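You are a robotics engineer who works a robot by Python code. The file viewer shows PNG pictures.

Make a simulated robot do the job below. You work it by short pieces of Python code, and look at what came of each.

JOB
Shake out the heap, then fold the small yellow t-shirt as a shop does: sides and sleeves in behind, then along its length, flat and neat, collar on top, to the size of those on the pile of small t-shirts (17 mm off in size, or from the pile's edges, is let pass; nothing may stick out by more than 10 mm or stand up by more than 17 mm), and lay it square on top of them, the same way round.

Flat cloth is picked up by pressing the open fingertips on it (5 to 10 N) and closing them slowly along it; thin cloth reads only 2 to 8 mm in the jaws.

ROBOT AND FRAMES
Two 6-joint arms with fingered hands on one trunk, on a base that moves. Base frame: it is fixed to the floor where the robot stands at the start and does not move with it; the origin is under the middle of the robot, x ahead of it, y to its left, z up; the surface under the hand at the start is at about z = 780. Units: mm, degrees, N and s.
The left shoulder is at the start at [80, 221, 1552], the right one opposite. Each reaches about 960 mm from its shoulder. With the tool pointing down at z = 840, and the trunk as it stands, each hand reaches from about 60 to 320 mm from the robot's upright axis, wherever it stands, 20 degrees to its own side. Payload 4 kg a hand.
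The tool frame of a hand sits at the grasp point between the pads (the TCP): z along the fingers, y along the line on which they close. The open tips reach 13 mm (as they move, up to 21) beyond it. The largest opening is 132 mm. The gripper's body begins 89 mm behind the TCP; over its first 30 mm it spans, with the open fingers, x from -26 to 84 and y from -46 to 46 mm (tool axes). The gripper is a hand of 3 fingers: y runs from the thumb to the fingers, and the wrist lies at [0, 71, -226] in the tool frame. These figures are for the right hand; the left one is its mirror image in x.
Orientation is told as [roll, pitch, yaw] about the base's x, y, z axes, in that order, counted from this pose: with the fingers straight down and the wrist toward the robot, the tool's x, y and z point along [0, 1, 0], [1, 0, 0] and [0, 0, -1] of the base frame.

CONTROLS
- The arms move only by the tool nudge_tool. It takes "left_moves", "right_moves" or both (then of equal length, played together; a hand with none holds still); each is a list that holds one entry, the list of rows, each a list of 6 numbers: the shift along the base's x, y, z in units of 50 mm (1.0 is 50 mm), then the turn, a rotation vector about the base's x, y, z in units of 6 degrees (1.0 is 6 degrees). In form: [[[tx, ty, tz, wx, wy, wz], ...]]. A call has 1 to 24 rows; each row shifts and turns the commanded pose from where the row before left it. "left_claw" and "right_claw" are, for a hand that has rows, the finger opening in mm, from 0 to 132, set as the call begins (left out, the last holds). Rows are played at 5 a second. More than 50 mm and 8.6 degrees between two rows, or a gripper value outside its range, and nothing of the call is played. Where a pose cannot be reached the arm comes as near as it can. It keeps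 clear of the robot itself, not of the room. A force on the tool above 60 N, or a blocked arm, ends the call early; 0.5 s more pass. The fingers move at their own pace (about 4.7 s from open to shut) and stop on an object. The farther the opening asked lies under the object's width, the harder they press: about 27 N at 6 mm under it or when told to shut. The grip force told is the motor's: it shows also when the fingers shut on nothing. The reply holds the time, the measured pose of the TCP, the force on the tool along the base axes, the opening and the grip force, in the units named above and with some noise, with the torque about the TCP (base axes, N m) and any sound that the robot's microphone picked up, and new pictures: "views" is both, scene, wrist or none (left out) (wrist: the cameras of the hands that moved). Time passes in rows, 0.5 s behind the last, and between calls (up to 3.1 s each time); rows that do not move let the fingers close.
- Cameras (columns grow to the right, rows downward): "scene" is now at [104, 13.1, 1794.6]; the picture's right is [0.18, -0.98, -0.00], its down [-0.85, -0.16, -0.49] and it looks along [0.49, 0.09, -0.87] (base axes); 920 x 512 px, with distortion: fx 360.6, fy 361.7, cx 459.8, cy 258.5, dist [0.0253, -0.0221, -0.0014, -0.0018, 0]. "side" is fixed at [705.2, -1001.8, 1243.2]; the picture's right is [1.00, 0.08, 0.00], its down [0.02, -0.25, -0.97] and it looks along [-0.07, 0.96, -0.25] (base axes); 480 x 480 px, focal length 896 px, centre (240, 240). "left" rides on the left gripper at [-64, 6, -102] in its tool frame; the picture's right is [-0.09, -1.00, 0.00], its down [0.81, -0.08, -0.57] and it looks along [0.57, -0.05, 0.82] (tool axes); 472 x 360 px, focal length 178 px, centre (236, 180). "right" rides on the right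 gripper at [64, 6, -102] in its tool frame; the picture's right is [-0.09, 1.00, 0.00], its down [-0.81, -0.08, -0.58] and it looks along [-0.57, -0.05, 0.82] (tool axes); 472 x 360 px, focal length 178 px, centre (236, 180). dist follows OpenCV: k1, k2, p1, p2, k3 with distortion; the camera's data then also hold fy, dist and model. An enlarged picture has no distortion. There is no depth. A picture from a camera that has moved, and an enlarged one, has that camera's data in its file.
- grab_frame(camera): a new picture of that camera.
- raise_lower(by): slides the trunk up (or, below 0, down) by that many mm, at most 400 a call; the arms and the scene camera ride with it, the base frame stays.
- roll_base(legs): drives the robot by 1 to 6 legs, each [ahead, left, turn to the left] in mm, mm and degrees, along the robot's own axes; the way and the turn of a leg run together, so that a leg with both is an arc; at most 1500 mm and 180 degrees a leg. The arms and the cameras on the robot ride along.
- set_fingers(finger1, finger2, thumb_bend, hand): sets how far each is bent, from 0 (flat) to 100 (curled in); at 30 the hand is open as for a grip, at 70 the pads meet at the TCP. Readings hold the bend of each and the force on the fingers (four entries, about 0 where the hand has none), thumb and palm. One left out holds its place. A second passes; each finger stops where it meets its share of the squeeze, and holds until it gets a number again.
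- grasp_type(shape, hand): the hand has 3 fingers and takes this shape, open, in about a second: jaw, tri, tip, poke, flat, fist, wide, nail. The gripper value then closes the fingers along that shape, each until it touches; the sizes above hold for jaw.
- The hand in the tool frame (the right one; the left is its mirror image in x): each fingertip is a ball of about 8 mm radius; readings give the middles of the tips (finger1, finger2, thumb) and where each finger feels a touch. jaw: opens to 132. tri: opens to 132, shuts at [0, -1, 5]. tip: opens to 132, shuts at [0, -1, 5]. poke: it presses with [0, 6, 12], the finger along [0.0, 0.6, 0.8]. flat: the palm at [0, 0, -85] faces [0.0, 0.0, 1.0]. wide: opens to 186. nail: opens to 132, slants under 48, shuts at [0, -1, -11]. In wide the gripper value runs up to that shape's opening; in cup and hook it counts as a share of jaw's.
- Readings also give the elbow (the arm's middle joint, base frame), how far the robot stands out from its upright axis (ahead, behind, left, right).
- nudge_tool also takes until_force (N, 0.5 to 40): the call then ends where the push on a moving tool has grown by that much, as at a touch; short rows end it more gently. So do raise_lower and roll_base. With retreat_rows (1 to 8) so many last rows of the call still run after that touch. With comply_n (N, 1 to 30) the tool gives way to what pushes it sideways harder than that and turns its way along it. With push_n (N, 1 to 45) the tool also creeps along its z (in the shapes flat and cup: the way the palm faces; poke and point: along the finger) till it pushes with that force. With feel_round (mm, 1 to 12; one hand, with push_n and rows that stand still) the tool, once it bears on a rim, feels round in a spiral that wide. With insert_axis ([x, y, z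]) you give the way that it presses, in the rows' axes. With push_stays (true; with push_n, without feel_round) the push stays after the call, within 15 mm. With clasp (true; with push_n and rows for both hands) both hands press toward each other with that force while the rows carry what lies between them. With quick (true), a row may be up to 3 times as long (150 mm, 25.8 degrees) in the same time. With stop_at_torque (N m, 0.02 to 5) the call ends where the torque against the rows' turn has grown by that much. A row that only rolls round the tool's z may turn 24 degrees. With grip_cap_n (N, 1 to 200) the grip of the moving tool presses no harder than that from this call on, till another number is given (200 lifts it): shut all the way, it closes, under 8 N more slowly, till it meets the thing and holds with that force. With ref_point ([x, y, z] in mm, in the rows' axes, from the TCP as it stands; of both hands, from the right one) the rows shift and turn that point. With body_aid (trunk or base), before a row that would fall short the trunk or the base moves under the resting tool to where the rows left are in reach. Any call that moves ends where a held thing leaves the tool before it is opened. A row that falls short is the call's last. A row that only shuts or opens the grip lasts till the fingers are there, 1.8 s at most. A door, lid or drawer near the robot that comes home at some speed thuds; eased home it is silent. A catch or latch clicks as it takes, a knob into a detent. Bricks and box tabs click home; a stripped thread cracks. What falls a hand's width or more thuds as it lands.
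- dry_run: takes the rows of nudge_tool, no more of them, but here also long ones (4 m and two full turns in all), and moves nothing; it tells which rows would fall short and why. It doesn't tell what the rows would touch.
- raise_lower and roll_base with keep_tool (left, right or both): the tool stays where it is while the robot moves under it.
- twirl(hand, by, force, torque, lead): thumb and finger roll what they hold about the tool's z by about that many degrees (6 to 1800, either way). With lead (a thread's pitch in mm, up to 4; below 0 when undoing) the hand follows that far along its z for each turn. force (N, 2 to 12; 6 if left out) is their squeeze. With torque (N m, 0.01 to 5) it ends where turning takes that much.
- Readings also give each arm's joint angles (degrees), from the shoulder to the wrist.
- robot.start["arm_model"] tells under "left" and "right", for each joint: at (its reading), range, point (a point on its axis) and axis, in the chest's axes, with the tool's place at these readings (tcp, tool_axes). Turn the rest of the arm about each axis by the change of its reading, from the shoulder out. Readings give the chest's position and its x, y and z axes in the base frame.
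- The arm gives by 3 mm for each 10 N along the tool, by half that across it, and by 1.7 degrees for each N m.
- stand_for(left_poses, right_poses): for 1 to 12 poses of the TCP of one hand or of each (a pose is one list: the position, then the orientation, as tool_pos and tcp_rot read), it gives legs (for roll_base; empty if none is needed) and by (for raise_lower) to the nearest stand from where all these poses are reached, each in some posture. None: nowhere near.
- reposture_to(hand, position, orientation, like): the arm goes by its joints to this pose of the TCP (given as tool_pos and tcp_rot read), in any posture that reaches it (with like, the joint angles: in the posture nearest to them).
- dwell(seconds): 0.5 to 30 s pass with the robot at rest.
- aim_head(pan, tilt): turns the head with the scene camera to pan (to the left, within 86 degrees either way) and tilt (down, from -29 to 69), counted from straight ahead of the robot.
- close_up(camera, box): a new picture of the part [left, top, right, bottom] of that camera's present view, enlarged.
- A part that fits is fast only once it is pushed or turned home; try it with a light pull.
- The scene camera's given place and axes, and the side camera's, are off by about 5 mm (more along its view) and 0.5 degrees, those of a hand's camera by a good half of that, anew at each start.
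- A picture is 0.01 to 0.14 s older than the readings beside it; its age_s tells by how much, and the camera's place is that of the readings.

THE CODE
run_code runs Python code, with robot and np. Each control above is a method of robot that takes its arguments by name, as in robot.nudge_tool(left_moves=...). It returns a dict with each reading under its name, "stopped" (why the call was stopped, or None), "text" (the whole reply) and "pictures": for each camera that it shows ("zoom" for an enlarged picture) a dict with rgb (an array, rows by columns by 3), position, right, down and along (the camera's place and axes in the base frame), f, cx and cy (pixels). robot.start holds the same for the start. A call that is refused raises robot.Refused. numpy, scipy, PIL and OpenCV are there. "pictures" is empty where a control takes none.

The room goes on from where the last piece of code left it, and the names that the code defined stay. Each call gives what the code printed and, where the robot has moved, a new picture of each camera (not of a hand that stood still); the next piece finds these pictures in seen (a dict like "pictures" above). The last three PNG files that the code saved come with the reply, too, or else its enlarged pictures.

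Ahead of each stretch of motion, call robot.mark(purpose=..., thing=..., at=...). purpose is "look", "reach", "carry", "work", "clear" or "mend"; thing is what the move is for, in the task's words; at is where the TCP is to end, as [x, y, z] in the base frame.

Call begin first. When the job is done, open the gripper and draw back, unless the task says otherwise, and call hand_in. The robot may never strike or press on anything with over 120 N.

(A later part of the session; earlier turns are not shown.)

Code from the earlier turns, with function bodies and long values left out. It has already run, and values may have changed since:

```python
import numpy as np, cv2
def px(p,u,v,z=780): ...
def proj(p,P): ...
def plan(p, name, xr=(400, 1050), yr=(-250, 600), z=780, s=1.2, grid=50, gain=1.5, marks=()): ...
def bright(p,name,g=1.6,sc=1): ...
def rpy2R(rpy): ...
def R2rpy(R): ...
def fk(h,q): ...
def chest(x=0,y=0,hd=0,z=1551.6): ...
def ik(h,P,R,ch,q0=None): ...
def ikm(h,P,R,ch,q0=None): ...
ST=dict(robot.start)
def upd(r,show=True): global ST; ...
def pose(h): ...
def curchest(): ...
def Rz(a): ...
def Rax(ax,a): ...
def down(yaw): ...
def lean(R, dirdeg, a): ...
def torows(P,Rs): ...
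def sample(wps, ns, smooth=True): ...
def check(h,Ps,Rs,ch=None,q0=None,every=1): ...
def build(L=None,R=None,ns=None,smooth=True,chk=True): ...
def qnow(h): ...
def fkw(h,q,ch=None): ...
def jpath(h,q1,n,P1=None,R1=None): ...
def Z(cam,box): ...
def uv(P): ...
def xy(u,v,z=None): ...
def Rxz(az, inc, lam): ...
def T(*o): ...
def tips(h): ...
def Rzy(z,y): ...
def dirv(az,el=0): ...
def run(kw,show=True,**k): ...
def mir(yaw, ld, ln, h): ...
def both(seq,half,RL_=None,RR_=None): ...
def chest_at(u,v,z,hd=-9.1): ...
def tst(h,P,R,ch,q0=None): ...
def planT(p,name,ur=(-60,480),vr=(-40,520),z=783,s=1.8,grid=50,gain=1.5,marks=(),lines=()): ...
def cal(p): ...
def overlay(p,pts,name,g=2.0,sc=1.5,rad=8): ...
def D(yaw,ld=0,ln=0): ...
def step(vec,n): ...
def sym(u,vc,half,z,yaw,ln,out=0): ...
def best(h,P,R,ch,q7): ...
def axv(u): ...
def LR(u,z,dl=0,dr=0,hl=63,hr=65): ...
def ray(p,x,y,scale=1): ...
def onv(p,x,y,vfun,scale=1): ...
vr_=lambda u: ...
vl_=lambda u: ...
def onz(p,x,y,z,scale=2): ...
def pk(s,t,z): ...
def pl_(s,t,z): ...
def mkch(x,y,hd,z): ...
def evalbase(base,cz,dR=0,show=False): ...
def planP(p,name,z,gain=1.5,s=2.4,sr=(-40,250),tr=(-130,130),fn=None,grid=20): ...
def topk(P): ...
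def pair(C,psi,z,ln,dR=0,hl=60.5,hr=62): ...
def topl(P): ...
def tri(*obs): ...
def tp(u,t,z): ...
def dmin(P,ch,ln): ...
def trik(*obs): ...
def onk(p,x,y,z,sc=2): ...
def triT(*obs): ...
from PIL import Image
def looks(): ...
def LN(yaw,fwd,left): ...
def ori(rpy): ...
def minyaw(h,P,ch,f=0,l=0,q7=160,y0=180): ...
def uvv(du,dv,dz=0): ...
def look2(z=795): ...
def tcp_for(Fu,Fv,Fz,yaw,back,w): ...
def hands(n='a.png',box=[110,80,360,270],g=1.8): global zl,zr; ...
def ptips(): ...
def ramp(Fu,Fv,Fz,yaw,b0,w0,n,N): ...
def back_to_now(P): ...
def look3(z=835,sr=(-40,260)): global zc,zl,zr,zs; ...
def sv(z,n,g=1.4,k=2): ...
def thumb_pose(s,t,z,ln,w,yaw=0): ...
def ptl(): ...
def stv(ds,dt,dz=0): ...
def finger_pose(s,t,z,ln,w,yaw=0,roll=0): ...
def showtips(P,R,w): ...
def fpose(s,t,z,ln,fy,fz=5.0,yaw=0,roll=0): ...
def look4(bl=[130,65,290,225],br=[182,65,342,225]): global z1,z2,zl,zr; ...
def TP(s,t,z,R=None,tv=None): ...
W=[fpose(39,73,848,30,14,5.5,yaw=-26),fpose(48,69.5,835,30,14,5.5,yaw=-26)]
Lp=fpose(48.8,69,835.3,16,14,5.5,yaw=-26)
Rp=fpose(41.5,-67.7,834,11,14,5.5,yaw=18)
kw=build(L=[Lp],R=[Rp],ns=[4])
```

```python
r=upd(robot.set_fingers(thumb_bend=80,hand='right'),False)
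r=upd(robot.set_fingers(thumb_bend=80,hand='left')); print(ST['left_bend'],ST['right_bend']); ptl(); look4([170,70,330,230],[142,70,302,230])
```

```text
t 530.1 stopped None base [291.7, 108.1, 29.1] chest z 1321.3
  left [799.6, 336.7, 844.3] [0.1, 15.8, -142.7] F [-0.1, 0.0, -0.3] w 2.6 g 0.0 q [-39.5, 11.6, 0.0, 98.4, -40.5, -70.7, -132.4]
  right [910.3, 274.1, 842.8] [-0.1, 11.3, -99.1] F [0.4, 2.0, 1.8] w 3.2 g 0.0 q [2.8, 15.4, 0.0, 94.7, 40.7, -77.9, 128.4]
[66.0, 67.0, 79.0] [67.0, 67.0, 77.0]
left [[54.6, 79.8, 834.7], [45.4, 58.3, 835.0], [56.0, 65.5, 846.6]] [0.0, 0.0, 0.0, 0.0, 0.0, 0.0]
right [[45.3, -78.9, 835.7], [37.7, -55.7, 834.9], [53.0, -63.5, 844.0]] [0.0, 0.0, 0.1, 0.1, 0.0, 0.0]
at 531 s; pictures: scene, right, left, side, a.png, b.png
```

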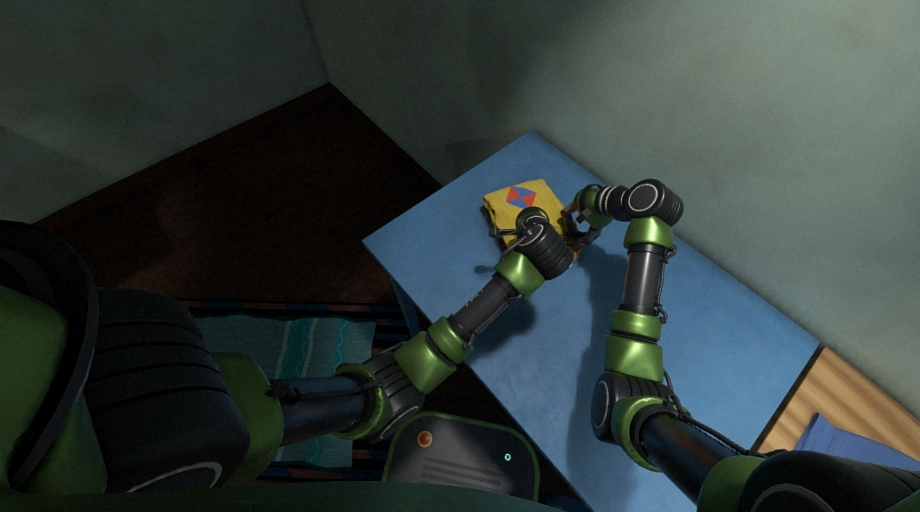

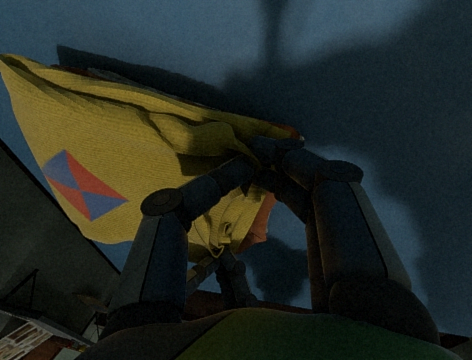

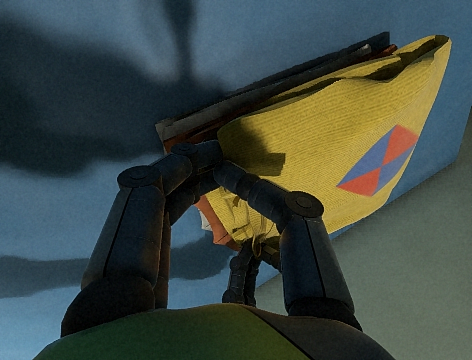

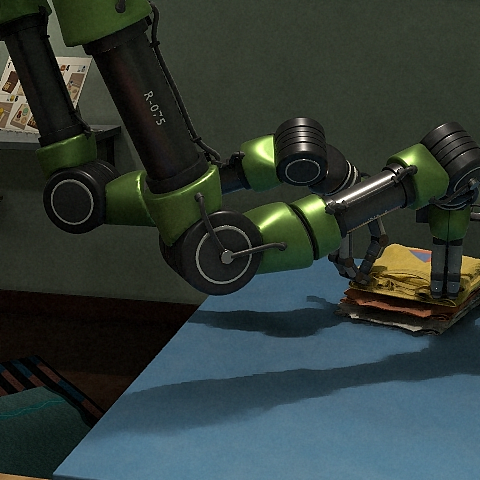

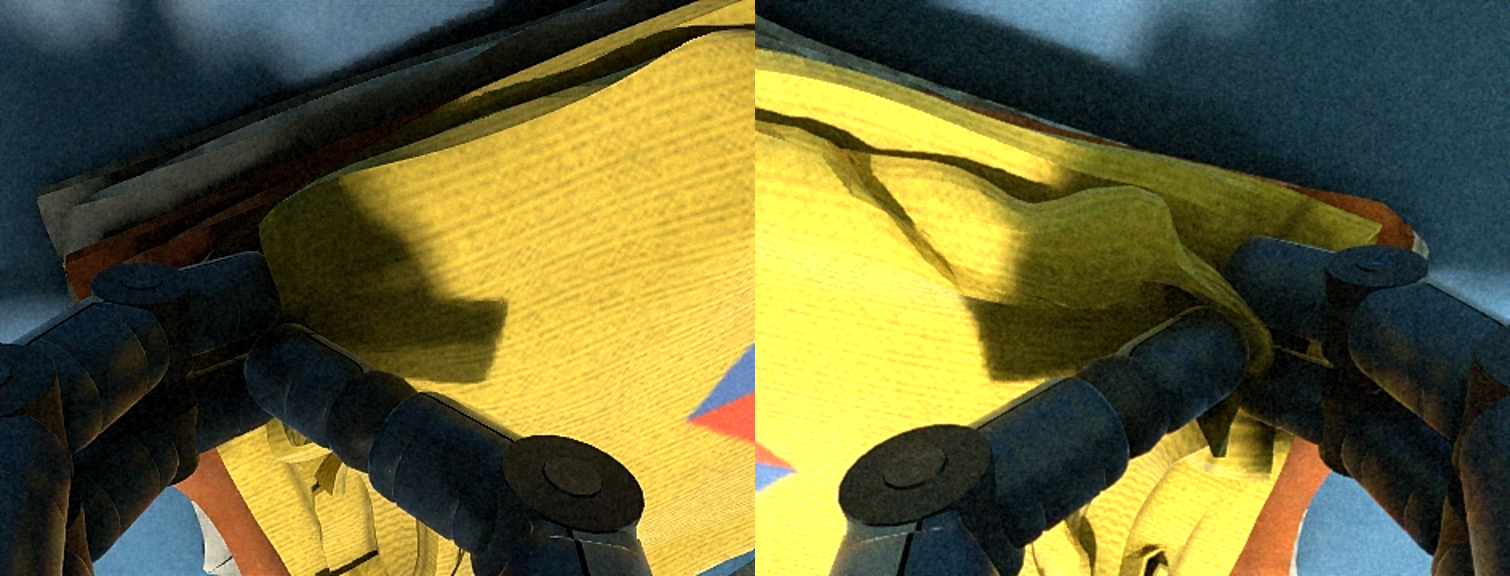

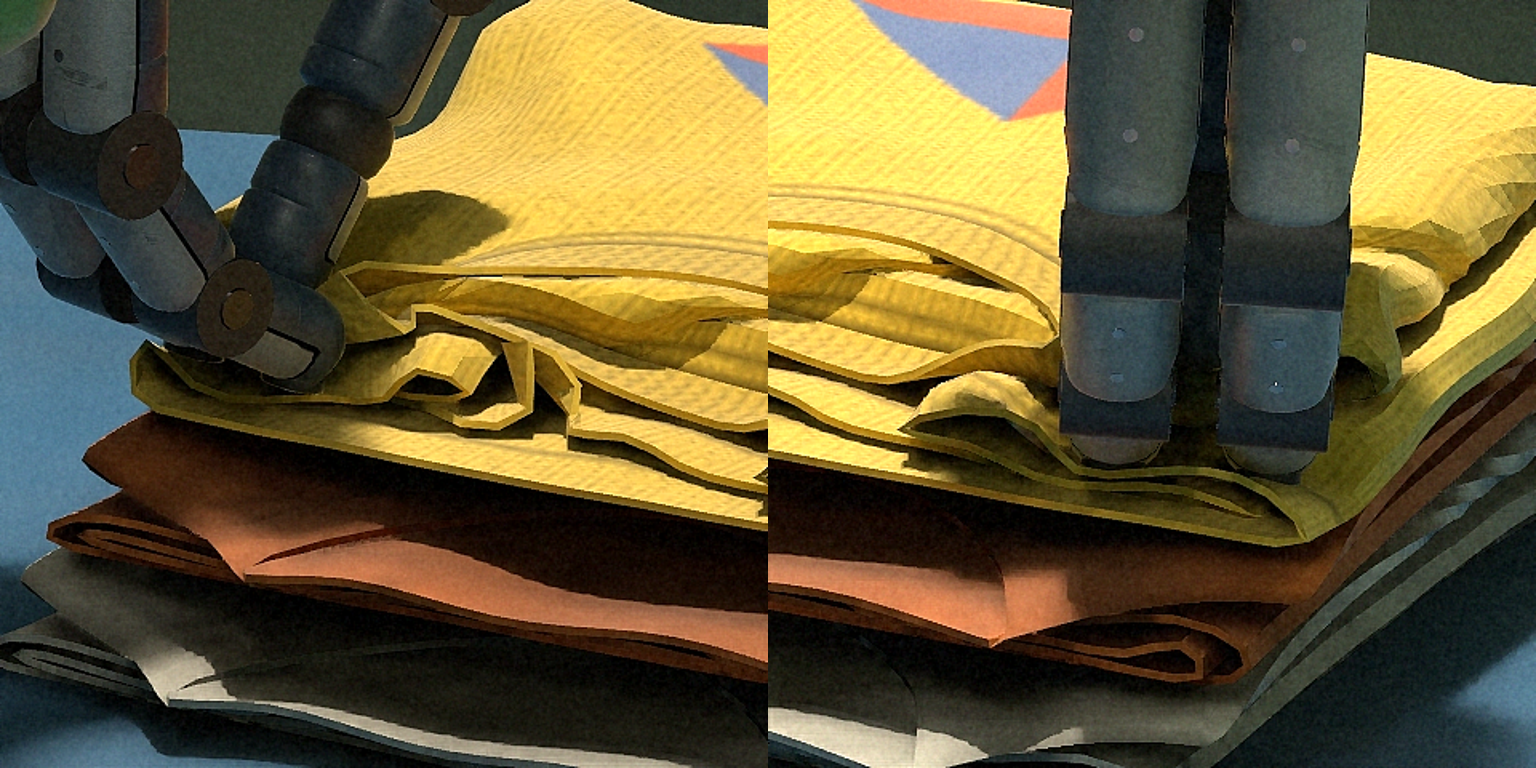

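```python
a=Z('left',[190,130,270,200]); b=Z('right',[205,125,285,195]); c=Z('right',[185,215,265,285]); d=Z('side',[350,265,390,300])
Image.fromarray(np.vstack([np.hstack([sv(a,None,3.2,1.5),sv(b,None,3.5,1.5)]),np.hstack([sv(c,None,2.6,1.5),np.array(Image.fromarray(sv(d,None,2.2,1.5)).resize((708,540)))])])).save('a.png')
print(ST['text'])
```

```text
clock: 530.1
left_tool_pos: [799.6, 336.7, 844.3]
left_tcp_rot: [0.1, 15.8, -142.7]
left_contact_force: [-0.1, 0.0, -0.3]
left_mean force: [0.16, -0.53, -0.04]
left_torque: [0.0, -0.05, -0.01]
left_width: 2.6
left_grasp_force: 0.0
left_shape: fingers
left_bend: [66.0, 67.0, 79.0]
left_finger forces: [0.0, 0.0, 0.0, 0.0, 0.0, 0.0]
left_fingertips: [[-12.2, 13.8, 6.0], [11.2, 12.7, 6.1], [0.1, 3.4, -3.4]]
left_joint angles: [-39.5, 11.6, 0.0, 98.4, -40.5, -70.7, -132.4]
left_elbow: [366.0, 319.0, 962.0]
right_tool_pos: [910.3, 274.1, 842.8]
right_tcp_rot: [-0.1, 11.3, -99.1]
right_contact_force: [0.4, 2.0, 1.8]
right_mean force: [0.44, 1.98, 2.05]
right_torque: [0.01, 0.03, 0.02]
right_width: 3.2
right_grasp_force: 0.0
right_shape: fingers
right_bend: [67.0, 67.0, 77.0]
right_finger forces: [0.0, 0.0, 0.1, 0.1, 0.0, 0.0]
right_fingertips: [[12.3, 14.0, 4.4], [-12.1, 14.3, 5.2], [0.0, 0.6, -1.3]]
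right_joint angles: [2.8, 15.4, 0.0, 94.7, 40.7, -77.9, 128.4]
right_elbow: [591.0, 13.0, 970.0]
trunk travel left (down, up): [-574.0, 266.0]
robot x, y, heading: [291.7, 108.1, 29.1]
stands out: [680.0, 290.0, 320.0, 300.0]
chest position: [294.5, 108.6, 1321.3]
chest axes: [[0.8747, 0.4847, -0.0023], [-0.4847, 0.8747, 0.0004], [0.0022, 0.0007, 1.0]]
head pan, tilt: [10.6, 60.2]
at 535 s; pictures: a.png
```

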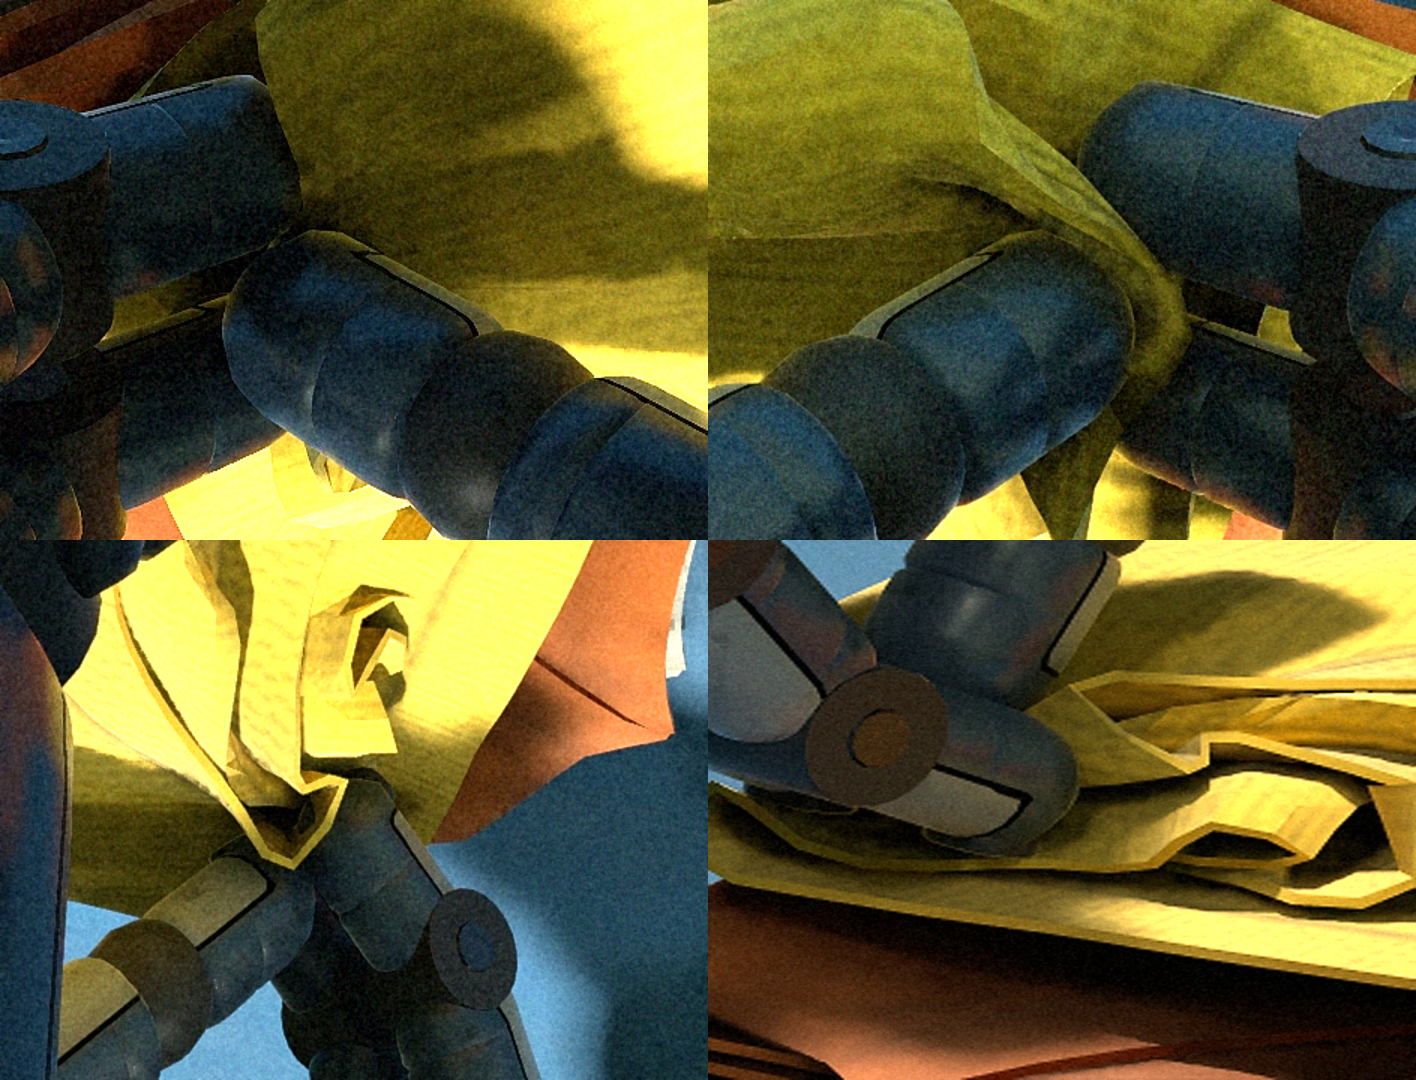

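```python
robot.mark(purpose='mend',thing='left shoulder of the yellow t-shirt',at=[float(x) for x in pose('left')[0]])
r=upd(robot.set_fingers(thumb_bend=62,hand='left'),False)
Lp=fpose(49,69,834.2,7,14,5.5,yaw=-26)
kw=build(L=[Lp],ns=[3]); r=run(kw); ptl(); look4([170,70,330,230],[142,70,302,230])
```

```text
left rows 3 max step 1 mm 2.9 deg ikerr 0.0 qend [ -36.   16.   94.  -32.  -76. -137.]
t 537.6 stopped None base [291.7, 108.1, 29.1] chest z 1321.3
  left [799.9, 337.4, 842.3] [0.3, 7.2, -142.7] F [0.4, -0.6, 0.9] w 21.8 g 0.1 q [-36.6, 15.3, 0.0, 96.0, -32.1, -76.0, -137.2]
  right [910.4, 274.0, 842.7] [-0.1, 11.3, -99.1] F [-0.1, 1.6, 2.5] w 3.2 g 0.0 q [2.8, 15.4, 0.0, 94.7, 40.7, -77.9, 128.4]
left [[55.0, 80.3, 834.9], [45.0, 58.9, 834.7], [81.6, 53.8, 841.3]] [0.1, 0.0, 0.0, 0.0, 0.1, 0.0]
right [[45.3, -79.0, 835.6], [37.7, -55.8, 834.8], [53.0, -63.7, 843.9]] [0.1, 0.0, 0.0, 0.0, 0.0, 0.1]
at 539 s; pictures: scene, left, side, a.png, b.png
```

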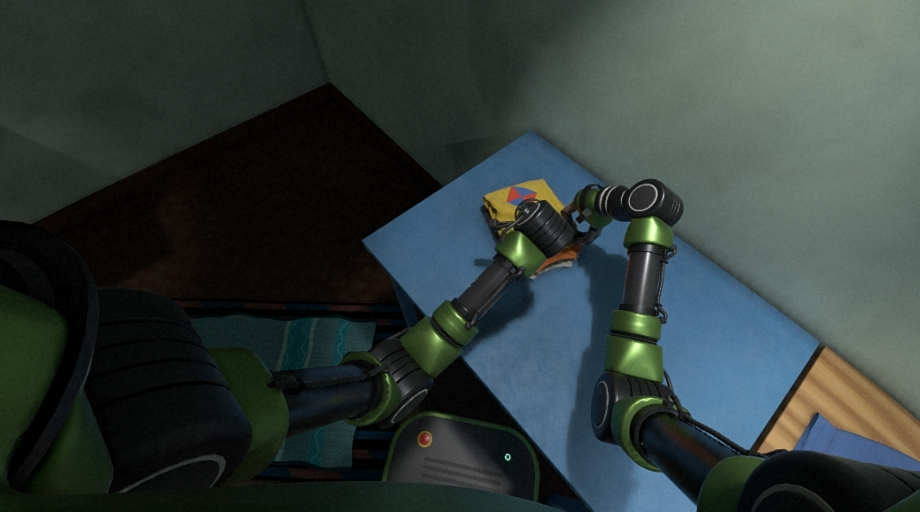

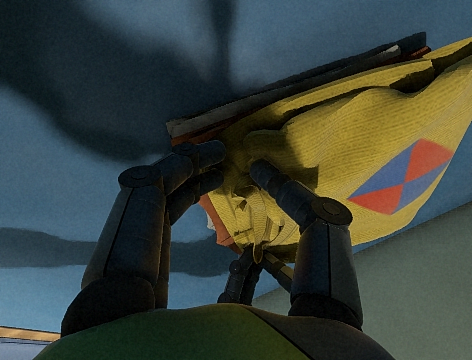

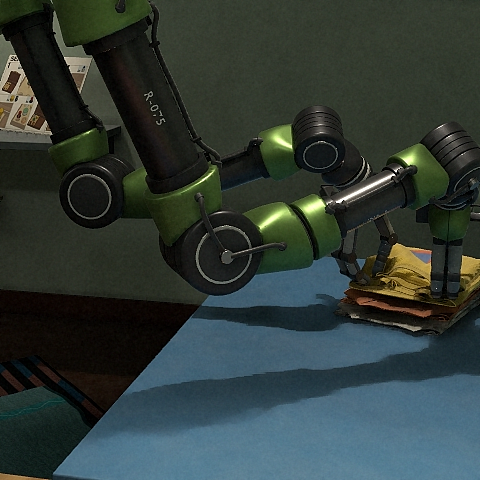

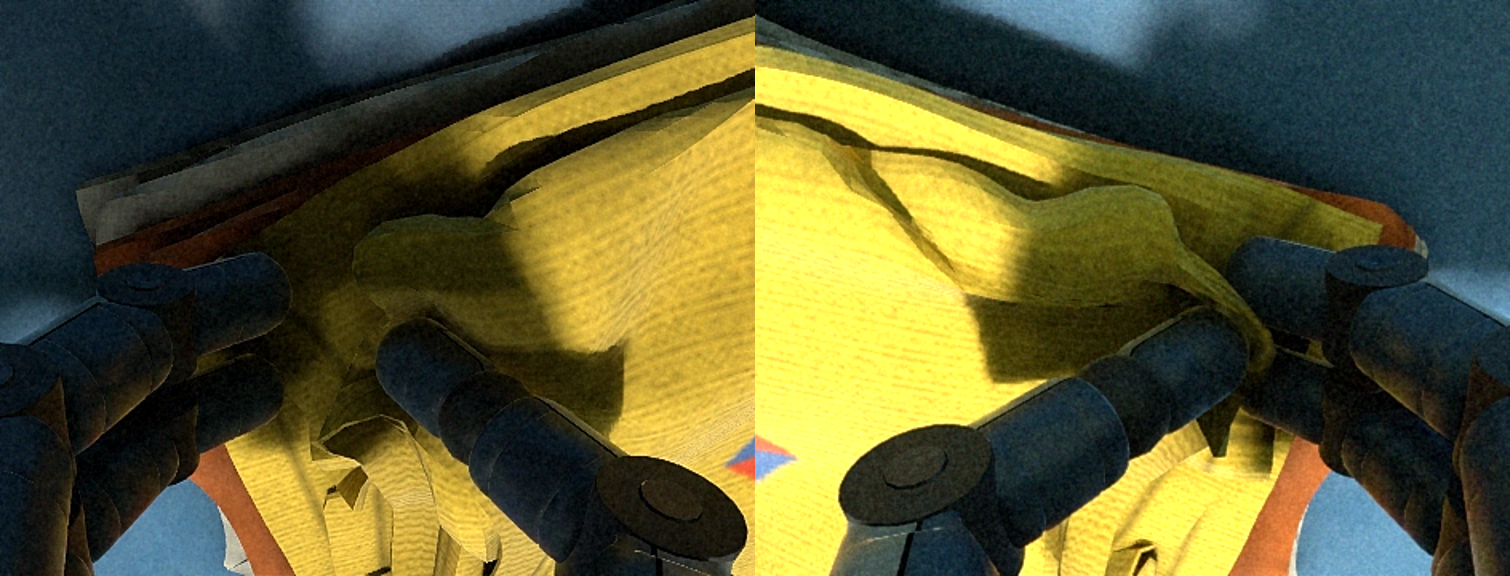

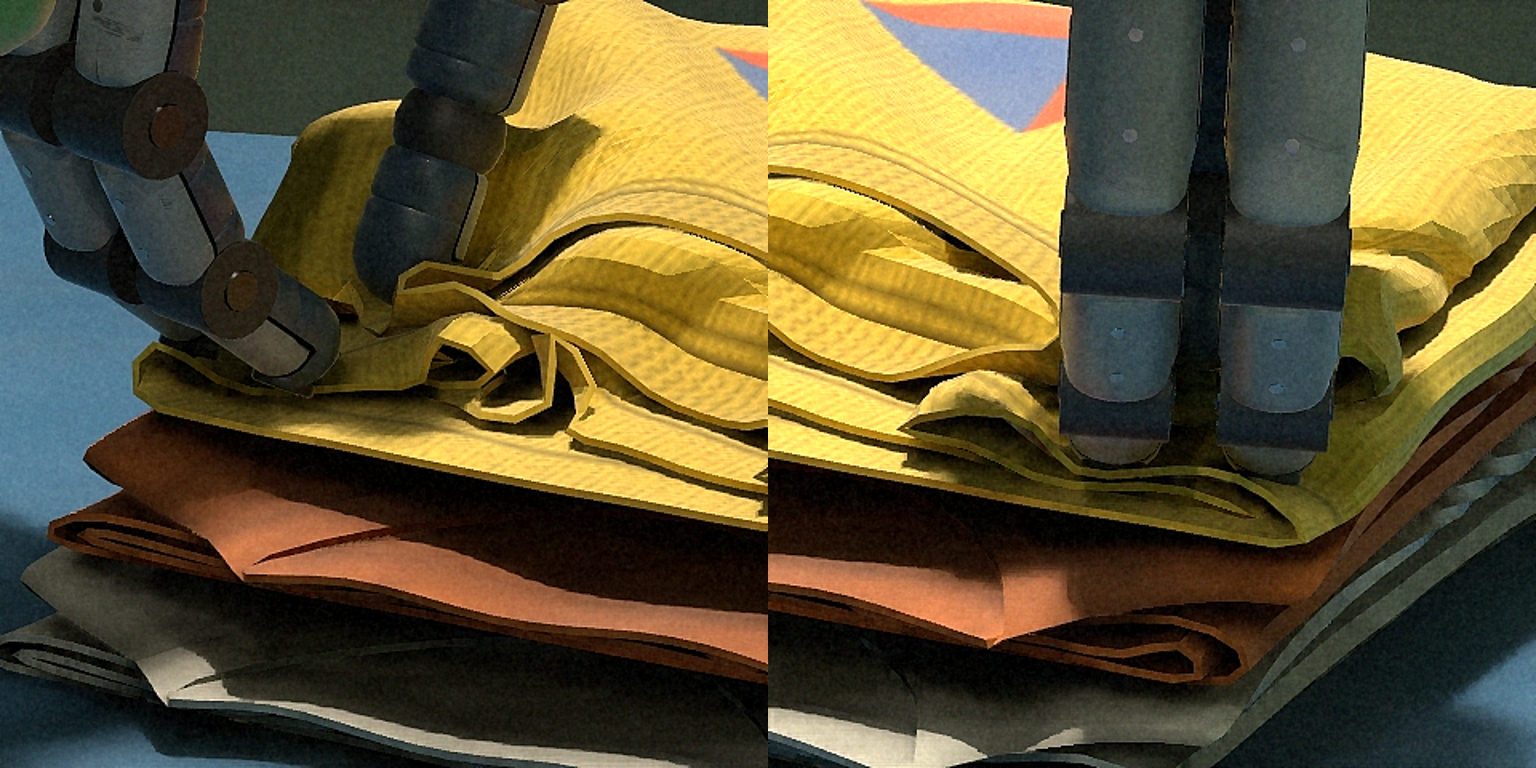

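```python
r=upd(robot.nudge_tool(left_moves=[step(stv(-4,2,26),3)]),False)
r=upd(robot.set_fingers(finger1=70,finger2=70,thumb_bend=58,hand='left')); print(ST['left_fingertips']); ptl(); look4([170,70,330,230],[142,70,302,230])
zl=Z('left',[170,70,330,230]); a=planP(zl,'c.png',845,gain=2.2,s=6,sr=(10,140),tr=(10,110),fn=pl_,grid=10); print(topl(np.array(zl['position'])))
```

```text
t 544.4 stopped None base [291.7, 108.1, 29.1] chest z 1321.3
  left [797.2, 334.2, 867.0] [0.3, 7.1, -142.6] F [-0.1, -0.4, -0.8] w 25.7 g 0.1 q [-37.0, 16.1, 0.0, 99.2, -31.8, -79.6, -139.0]
  right [909.9, 274.1, 843.4] [-0.1, 11.3, -99.1] F [0.7, 0.8, 1.2] w 3.4 g 0.1 q [2.7, 15.3, 0.0, 94.9, 40.7, -78.0, 128.5]
[[-12.1, 8.6, 6.1], [12.5, 8.9, 5.0], [-0.1, -30.8, 4.3]]
left [[54.7, 79.0, 859.8], [43.6, 57.1, 861.0], [84.5, 51.3, 866.5]] [0.0, 0.0, 0.1, 0.0, 0.1, 0.0]
right [[45.7, -78.2, 835.1], [38.2, -55.2, 834.9], [52.8, -63.2, 844.6]] [0.0, 0.0, 0.0, 0.0, 0.1, 0.0]
[ 68.2 131.1 967. ]
at 544 s; pictures: scene, left, side, a.png, b.png, c.png
```

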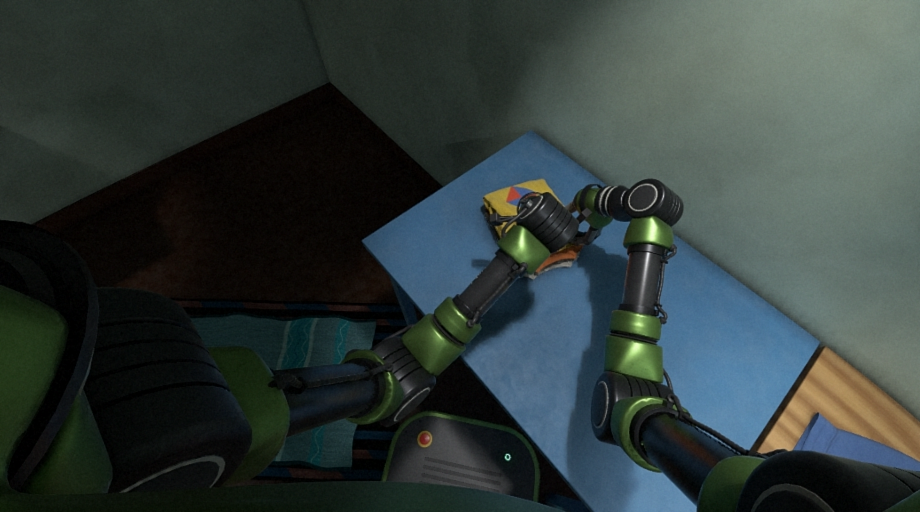

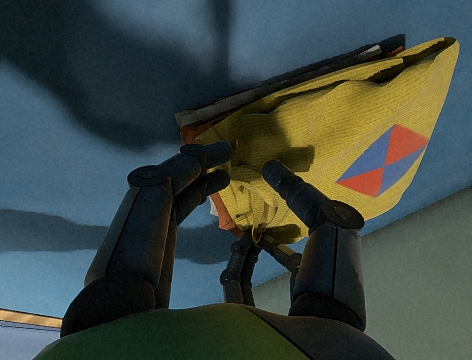

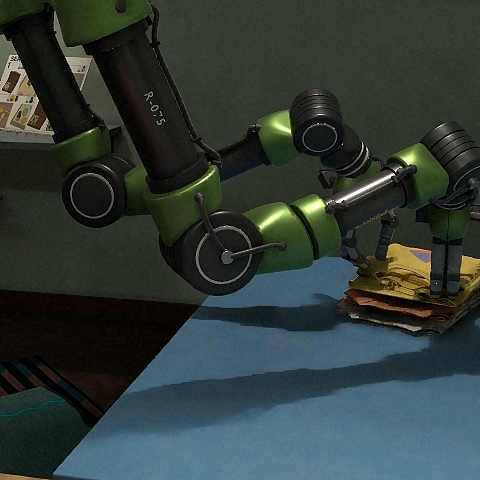

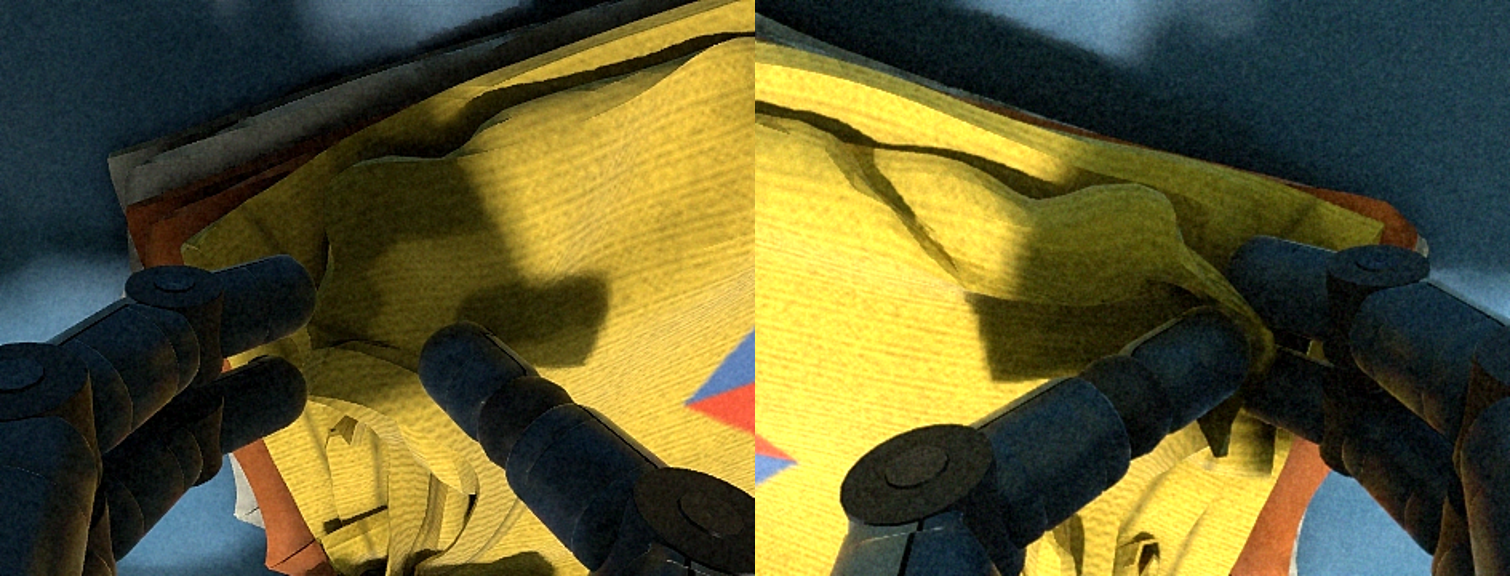

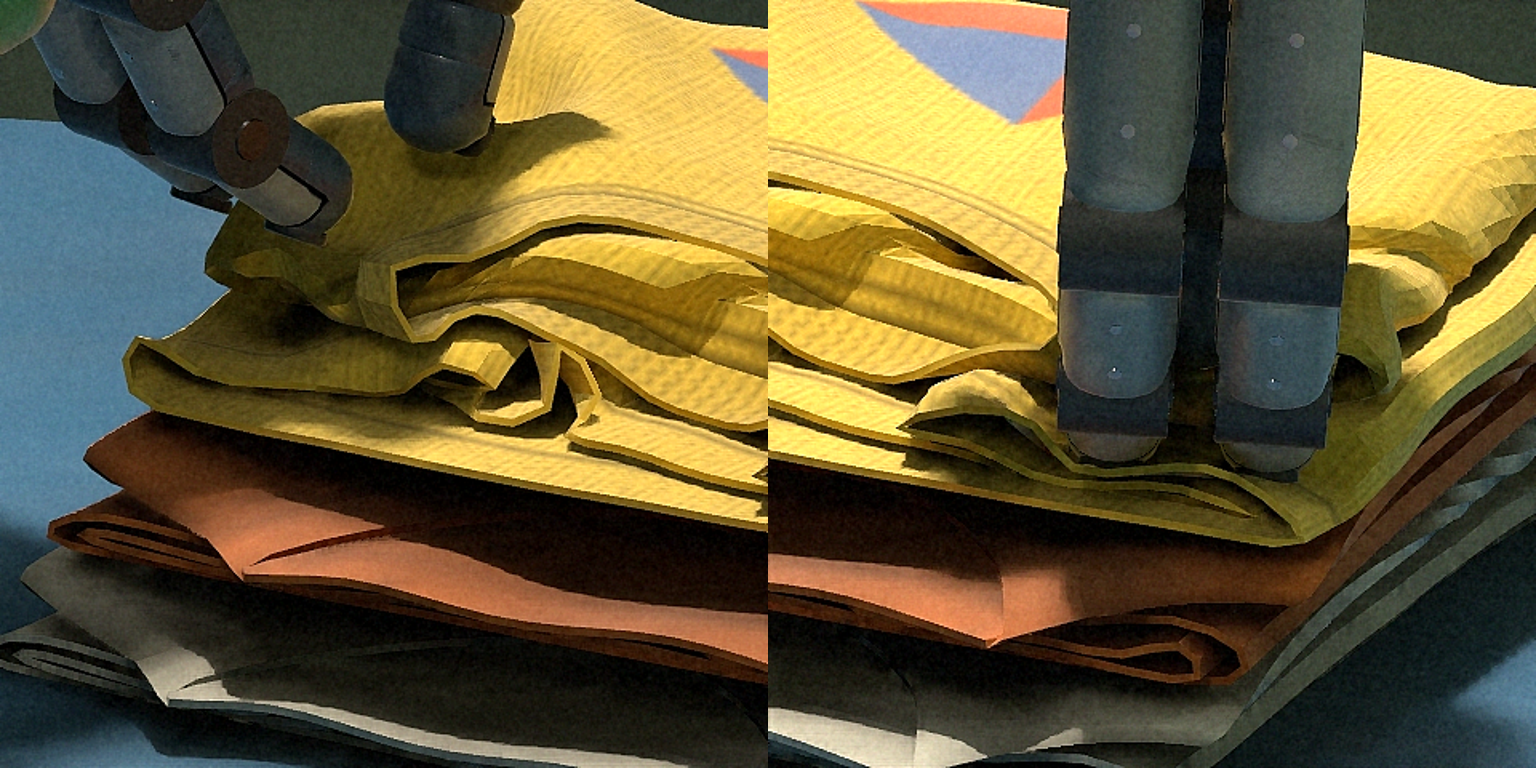

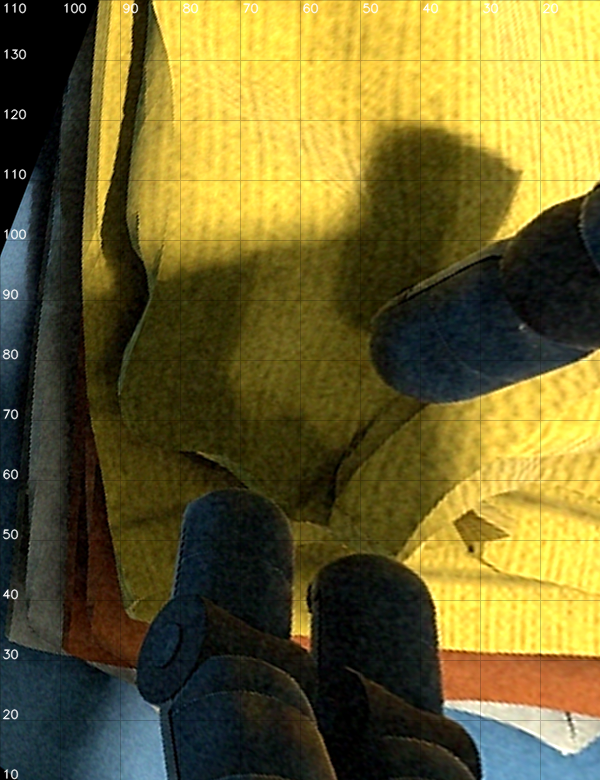

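```python
Lp=fpose(47.5,69.5,834.3,8.5,8.7,5.5,yaw=-25)
kw=build(L=[Lp],ns=[5]); r=run(kw); ptl()
r=upd(robot.set_fingers(thumb_bend=77,hand='left')); print(ST['left_bend'],ST['left_fingertips']); ptl(); look4([170,70,330,230],[142,70,302,230])
```

```text
left rows 5 max step 5 mm 0.3 deg ikerr 0.0 qend [ -37.   15.   96.  -34.  -76. -135.]
t 546.0 stopped None base [291.7, 108.1, 29.1] chest z 1321.3
  left [795.0, 333.2, 841.5] [0.2, 8.5, -141.8] F [0.3, -0.1, 1.7] w 26.2 g 0.1 q [-37.8, 14.3, 0.0, 96.9, -34.3, -76.0, -135.3]
  right [909.9, 274.1, 843.4] [-0.1, 11.3, -99.1] F [0.8, 0.7, 1.1] w 3.4 g 0.1 q [2.7, 15.3, 0.0, 94.9, 40.7, -77.9, 128.5]
left [[52.8, 80.4, 834.2], [42.0, 58.4, 835.3], [82.8, 53.2, 841.8]] [0.1, 0.0, 0.0, 0.1, 0.1, 0.1]
right [[45.7, -78.2, 835.1], [38.2, -55.2, 834.9], [52.8, -63.2, 844.6]] [0.0, 0.0, 0.1, 0.1, 0.0, 0.0]
t 546.9 stopped None base [291.7, 108.1, 29.1] chest z 1321.3
  left [794.7, 333.2, 840.5] [0.1, 8.4, -141.7] F [0.6, 0.1, -0.2] w 0.9 g 0.1 q [-37.8, 14.3, 0.0, 96.8, -34.3, -76.1, -135.1]
  right [909.9, 274.2, 843.4] [-0.1, 11.3, -99.1] F [0.6, 0.8, 1.2] w 3.4 g 0.0 q [2.7, 15.3, 0.0, 94.9, 40.7, -78.0, 128.5]
[70.0, 70.0, 76.0] [[-12.1, 8.6, 6.1], [11.8, 8.5, 5.3], [0.2, -1.4, -0.1]]
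left [[52.6, 80.7, 833.2], [42.5, 59.1, 834.0], [55.6, 65.8, 840.8]] [0.0, 0.0, 0.1, 0.0, 0.1, 0.0]
right [[45.8, -78.2, 835.1], [38.3, -55.2, 834.9], [52.9, -63.1, 844.6]] [0.0, 0.0, 0.0, 0.0, 0.0, 0.0]
at 548 s; pictures: scene, left, side, a.png, b.png
```

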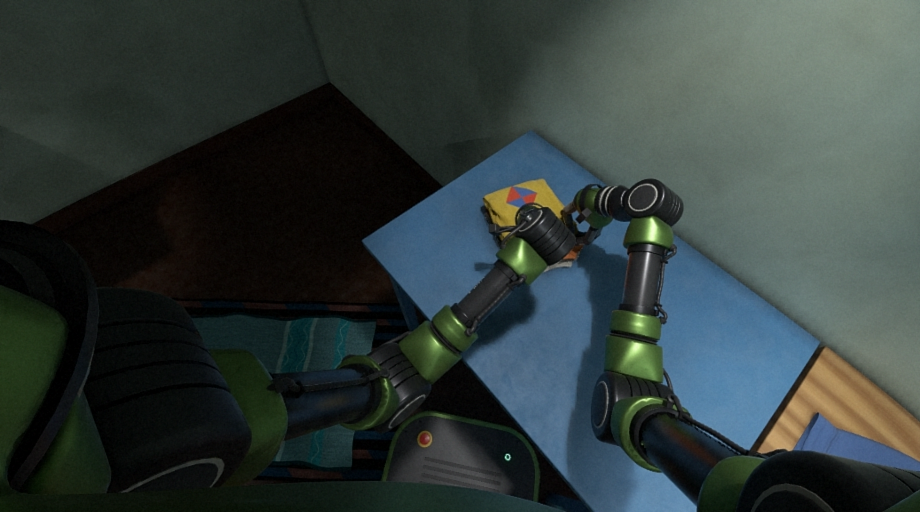

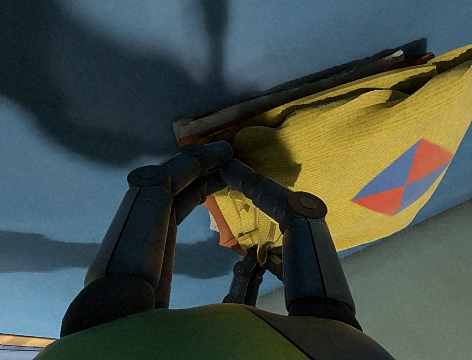

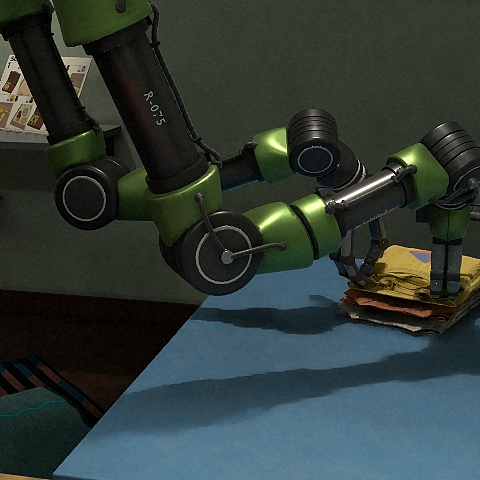

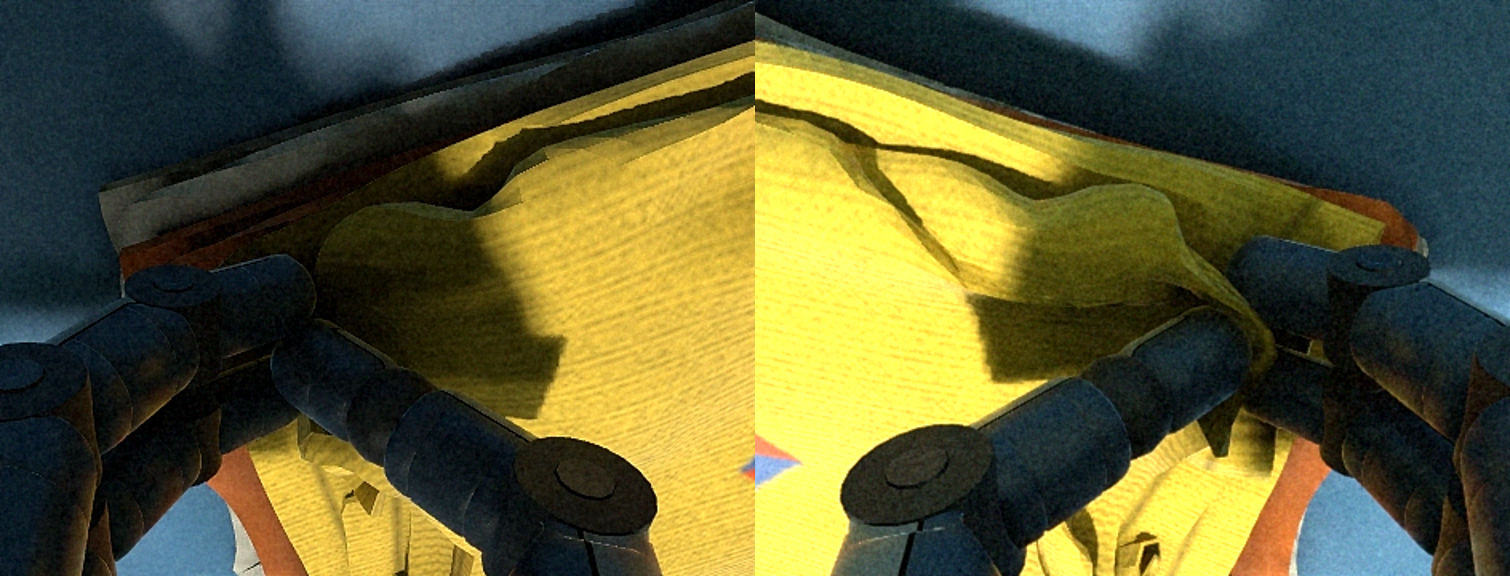

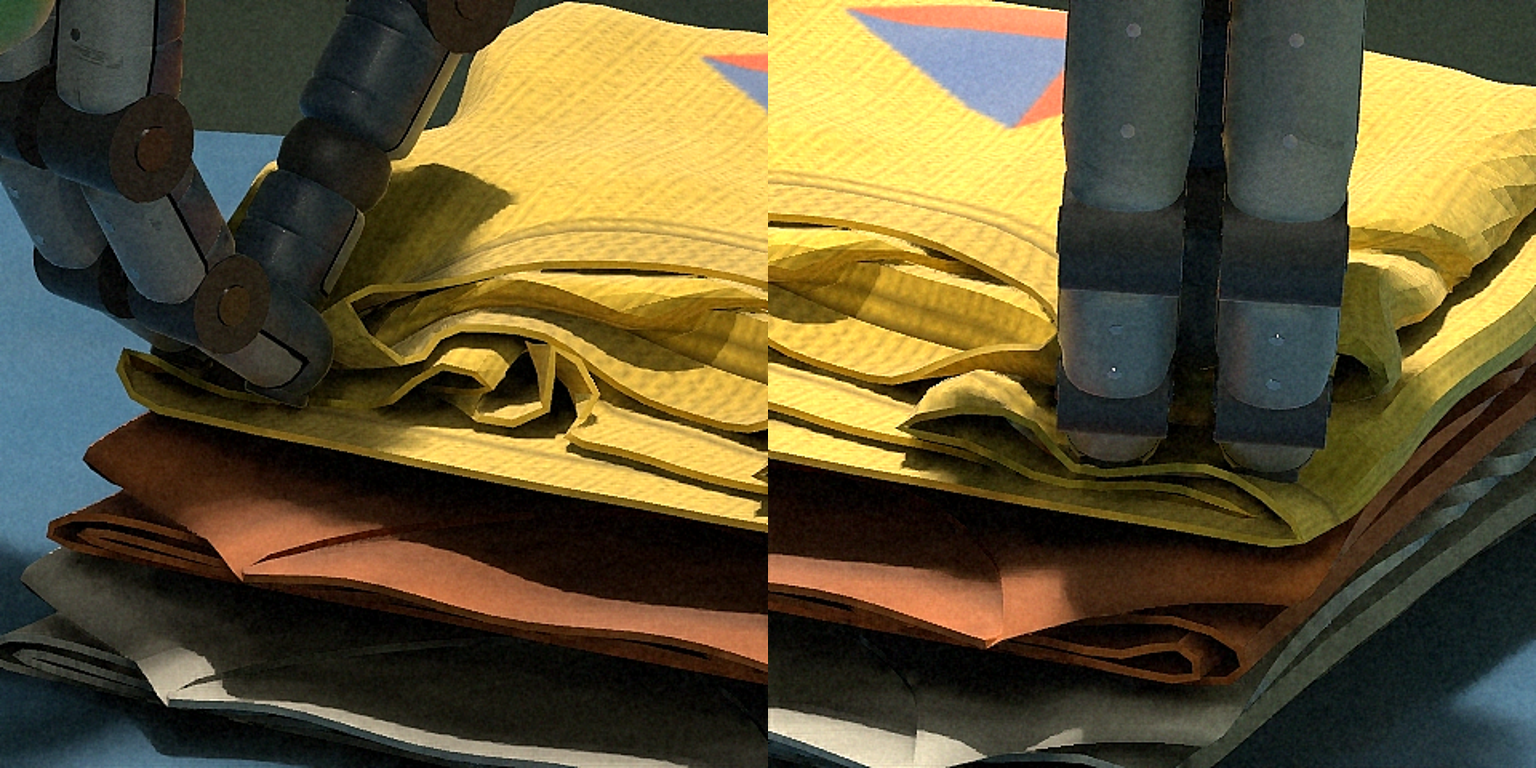

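```python
look3(845)
```

```text
at 552 s; pictures: a.png, b.png, c.png
```

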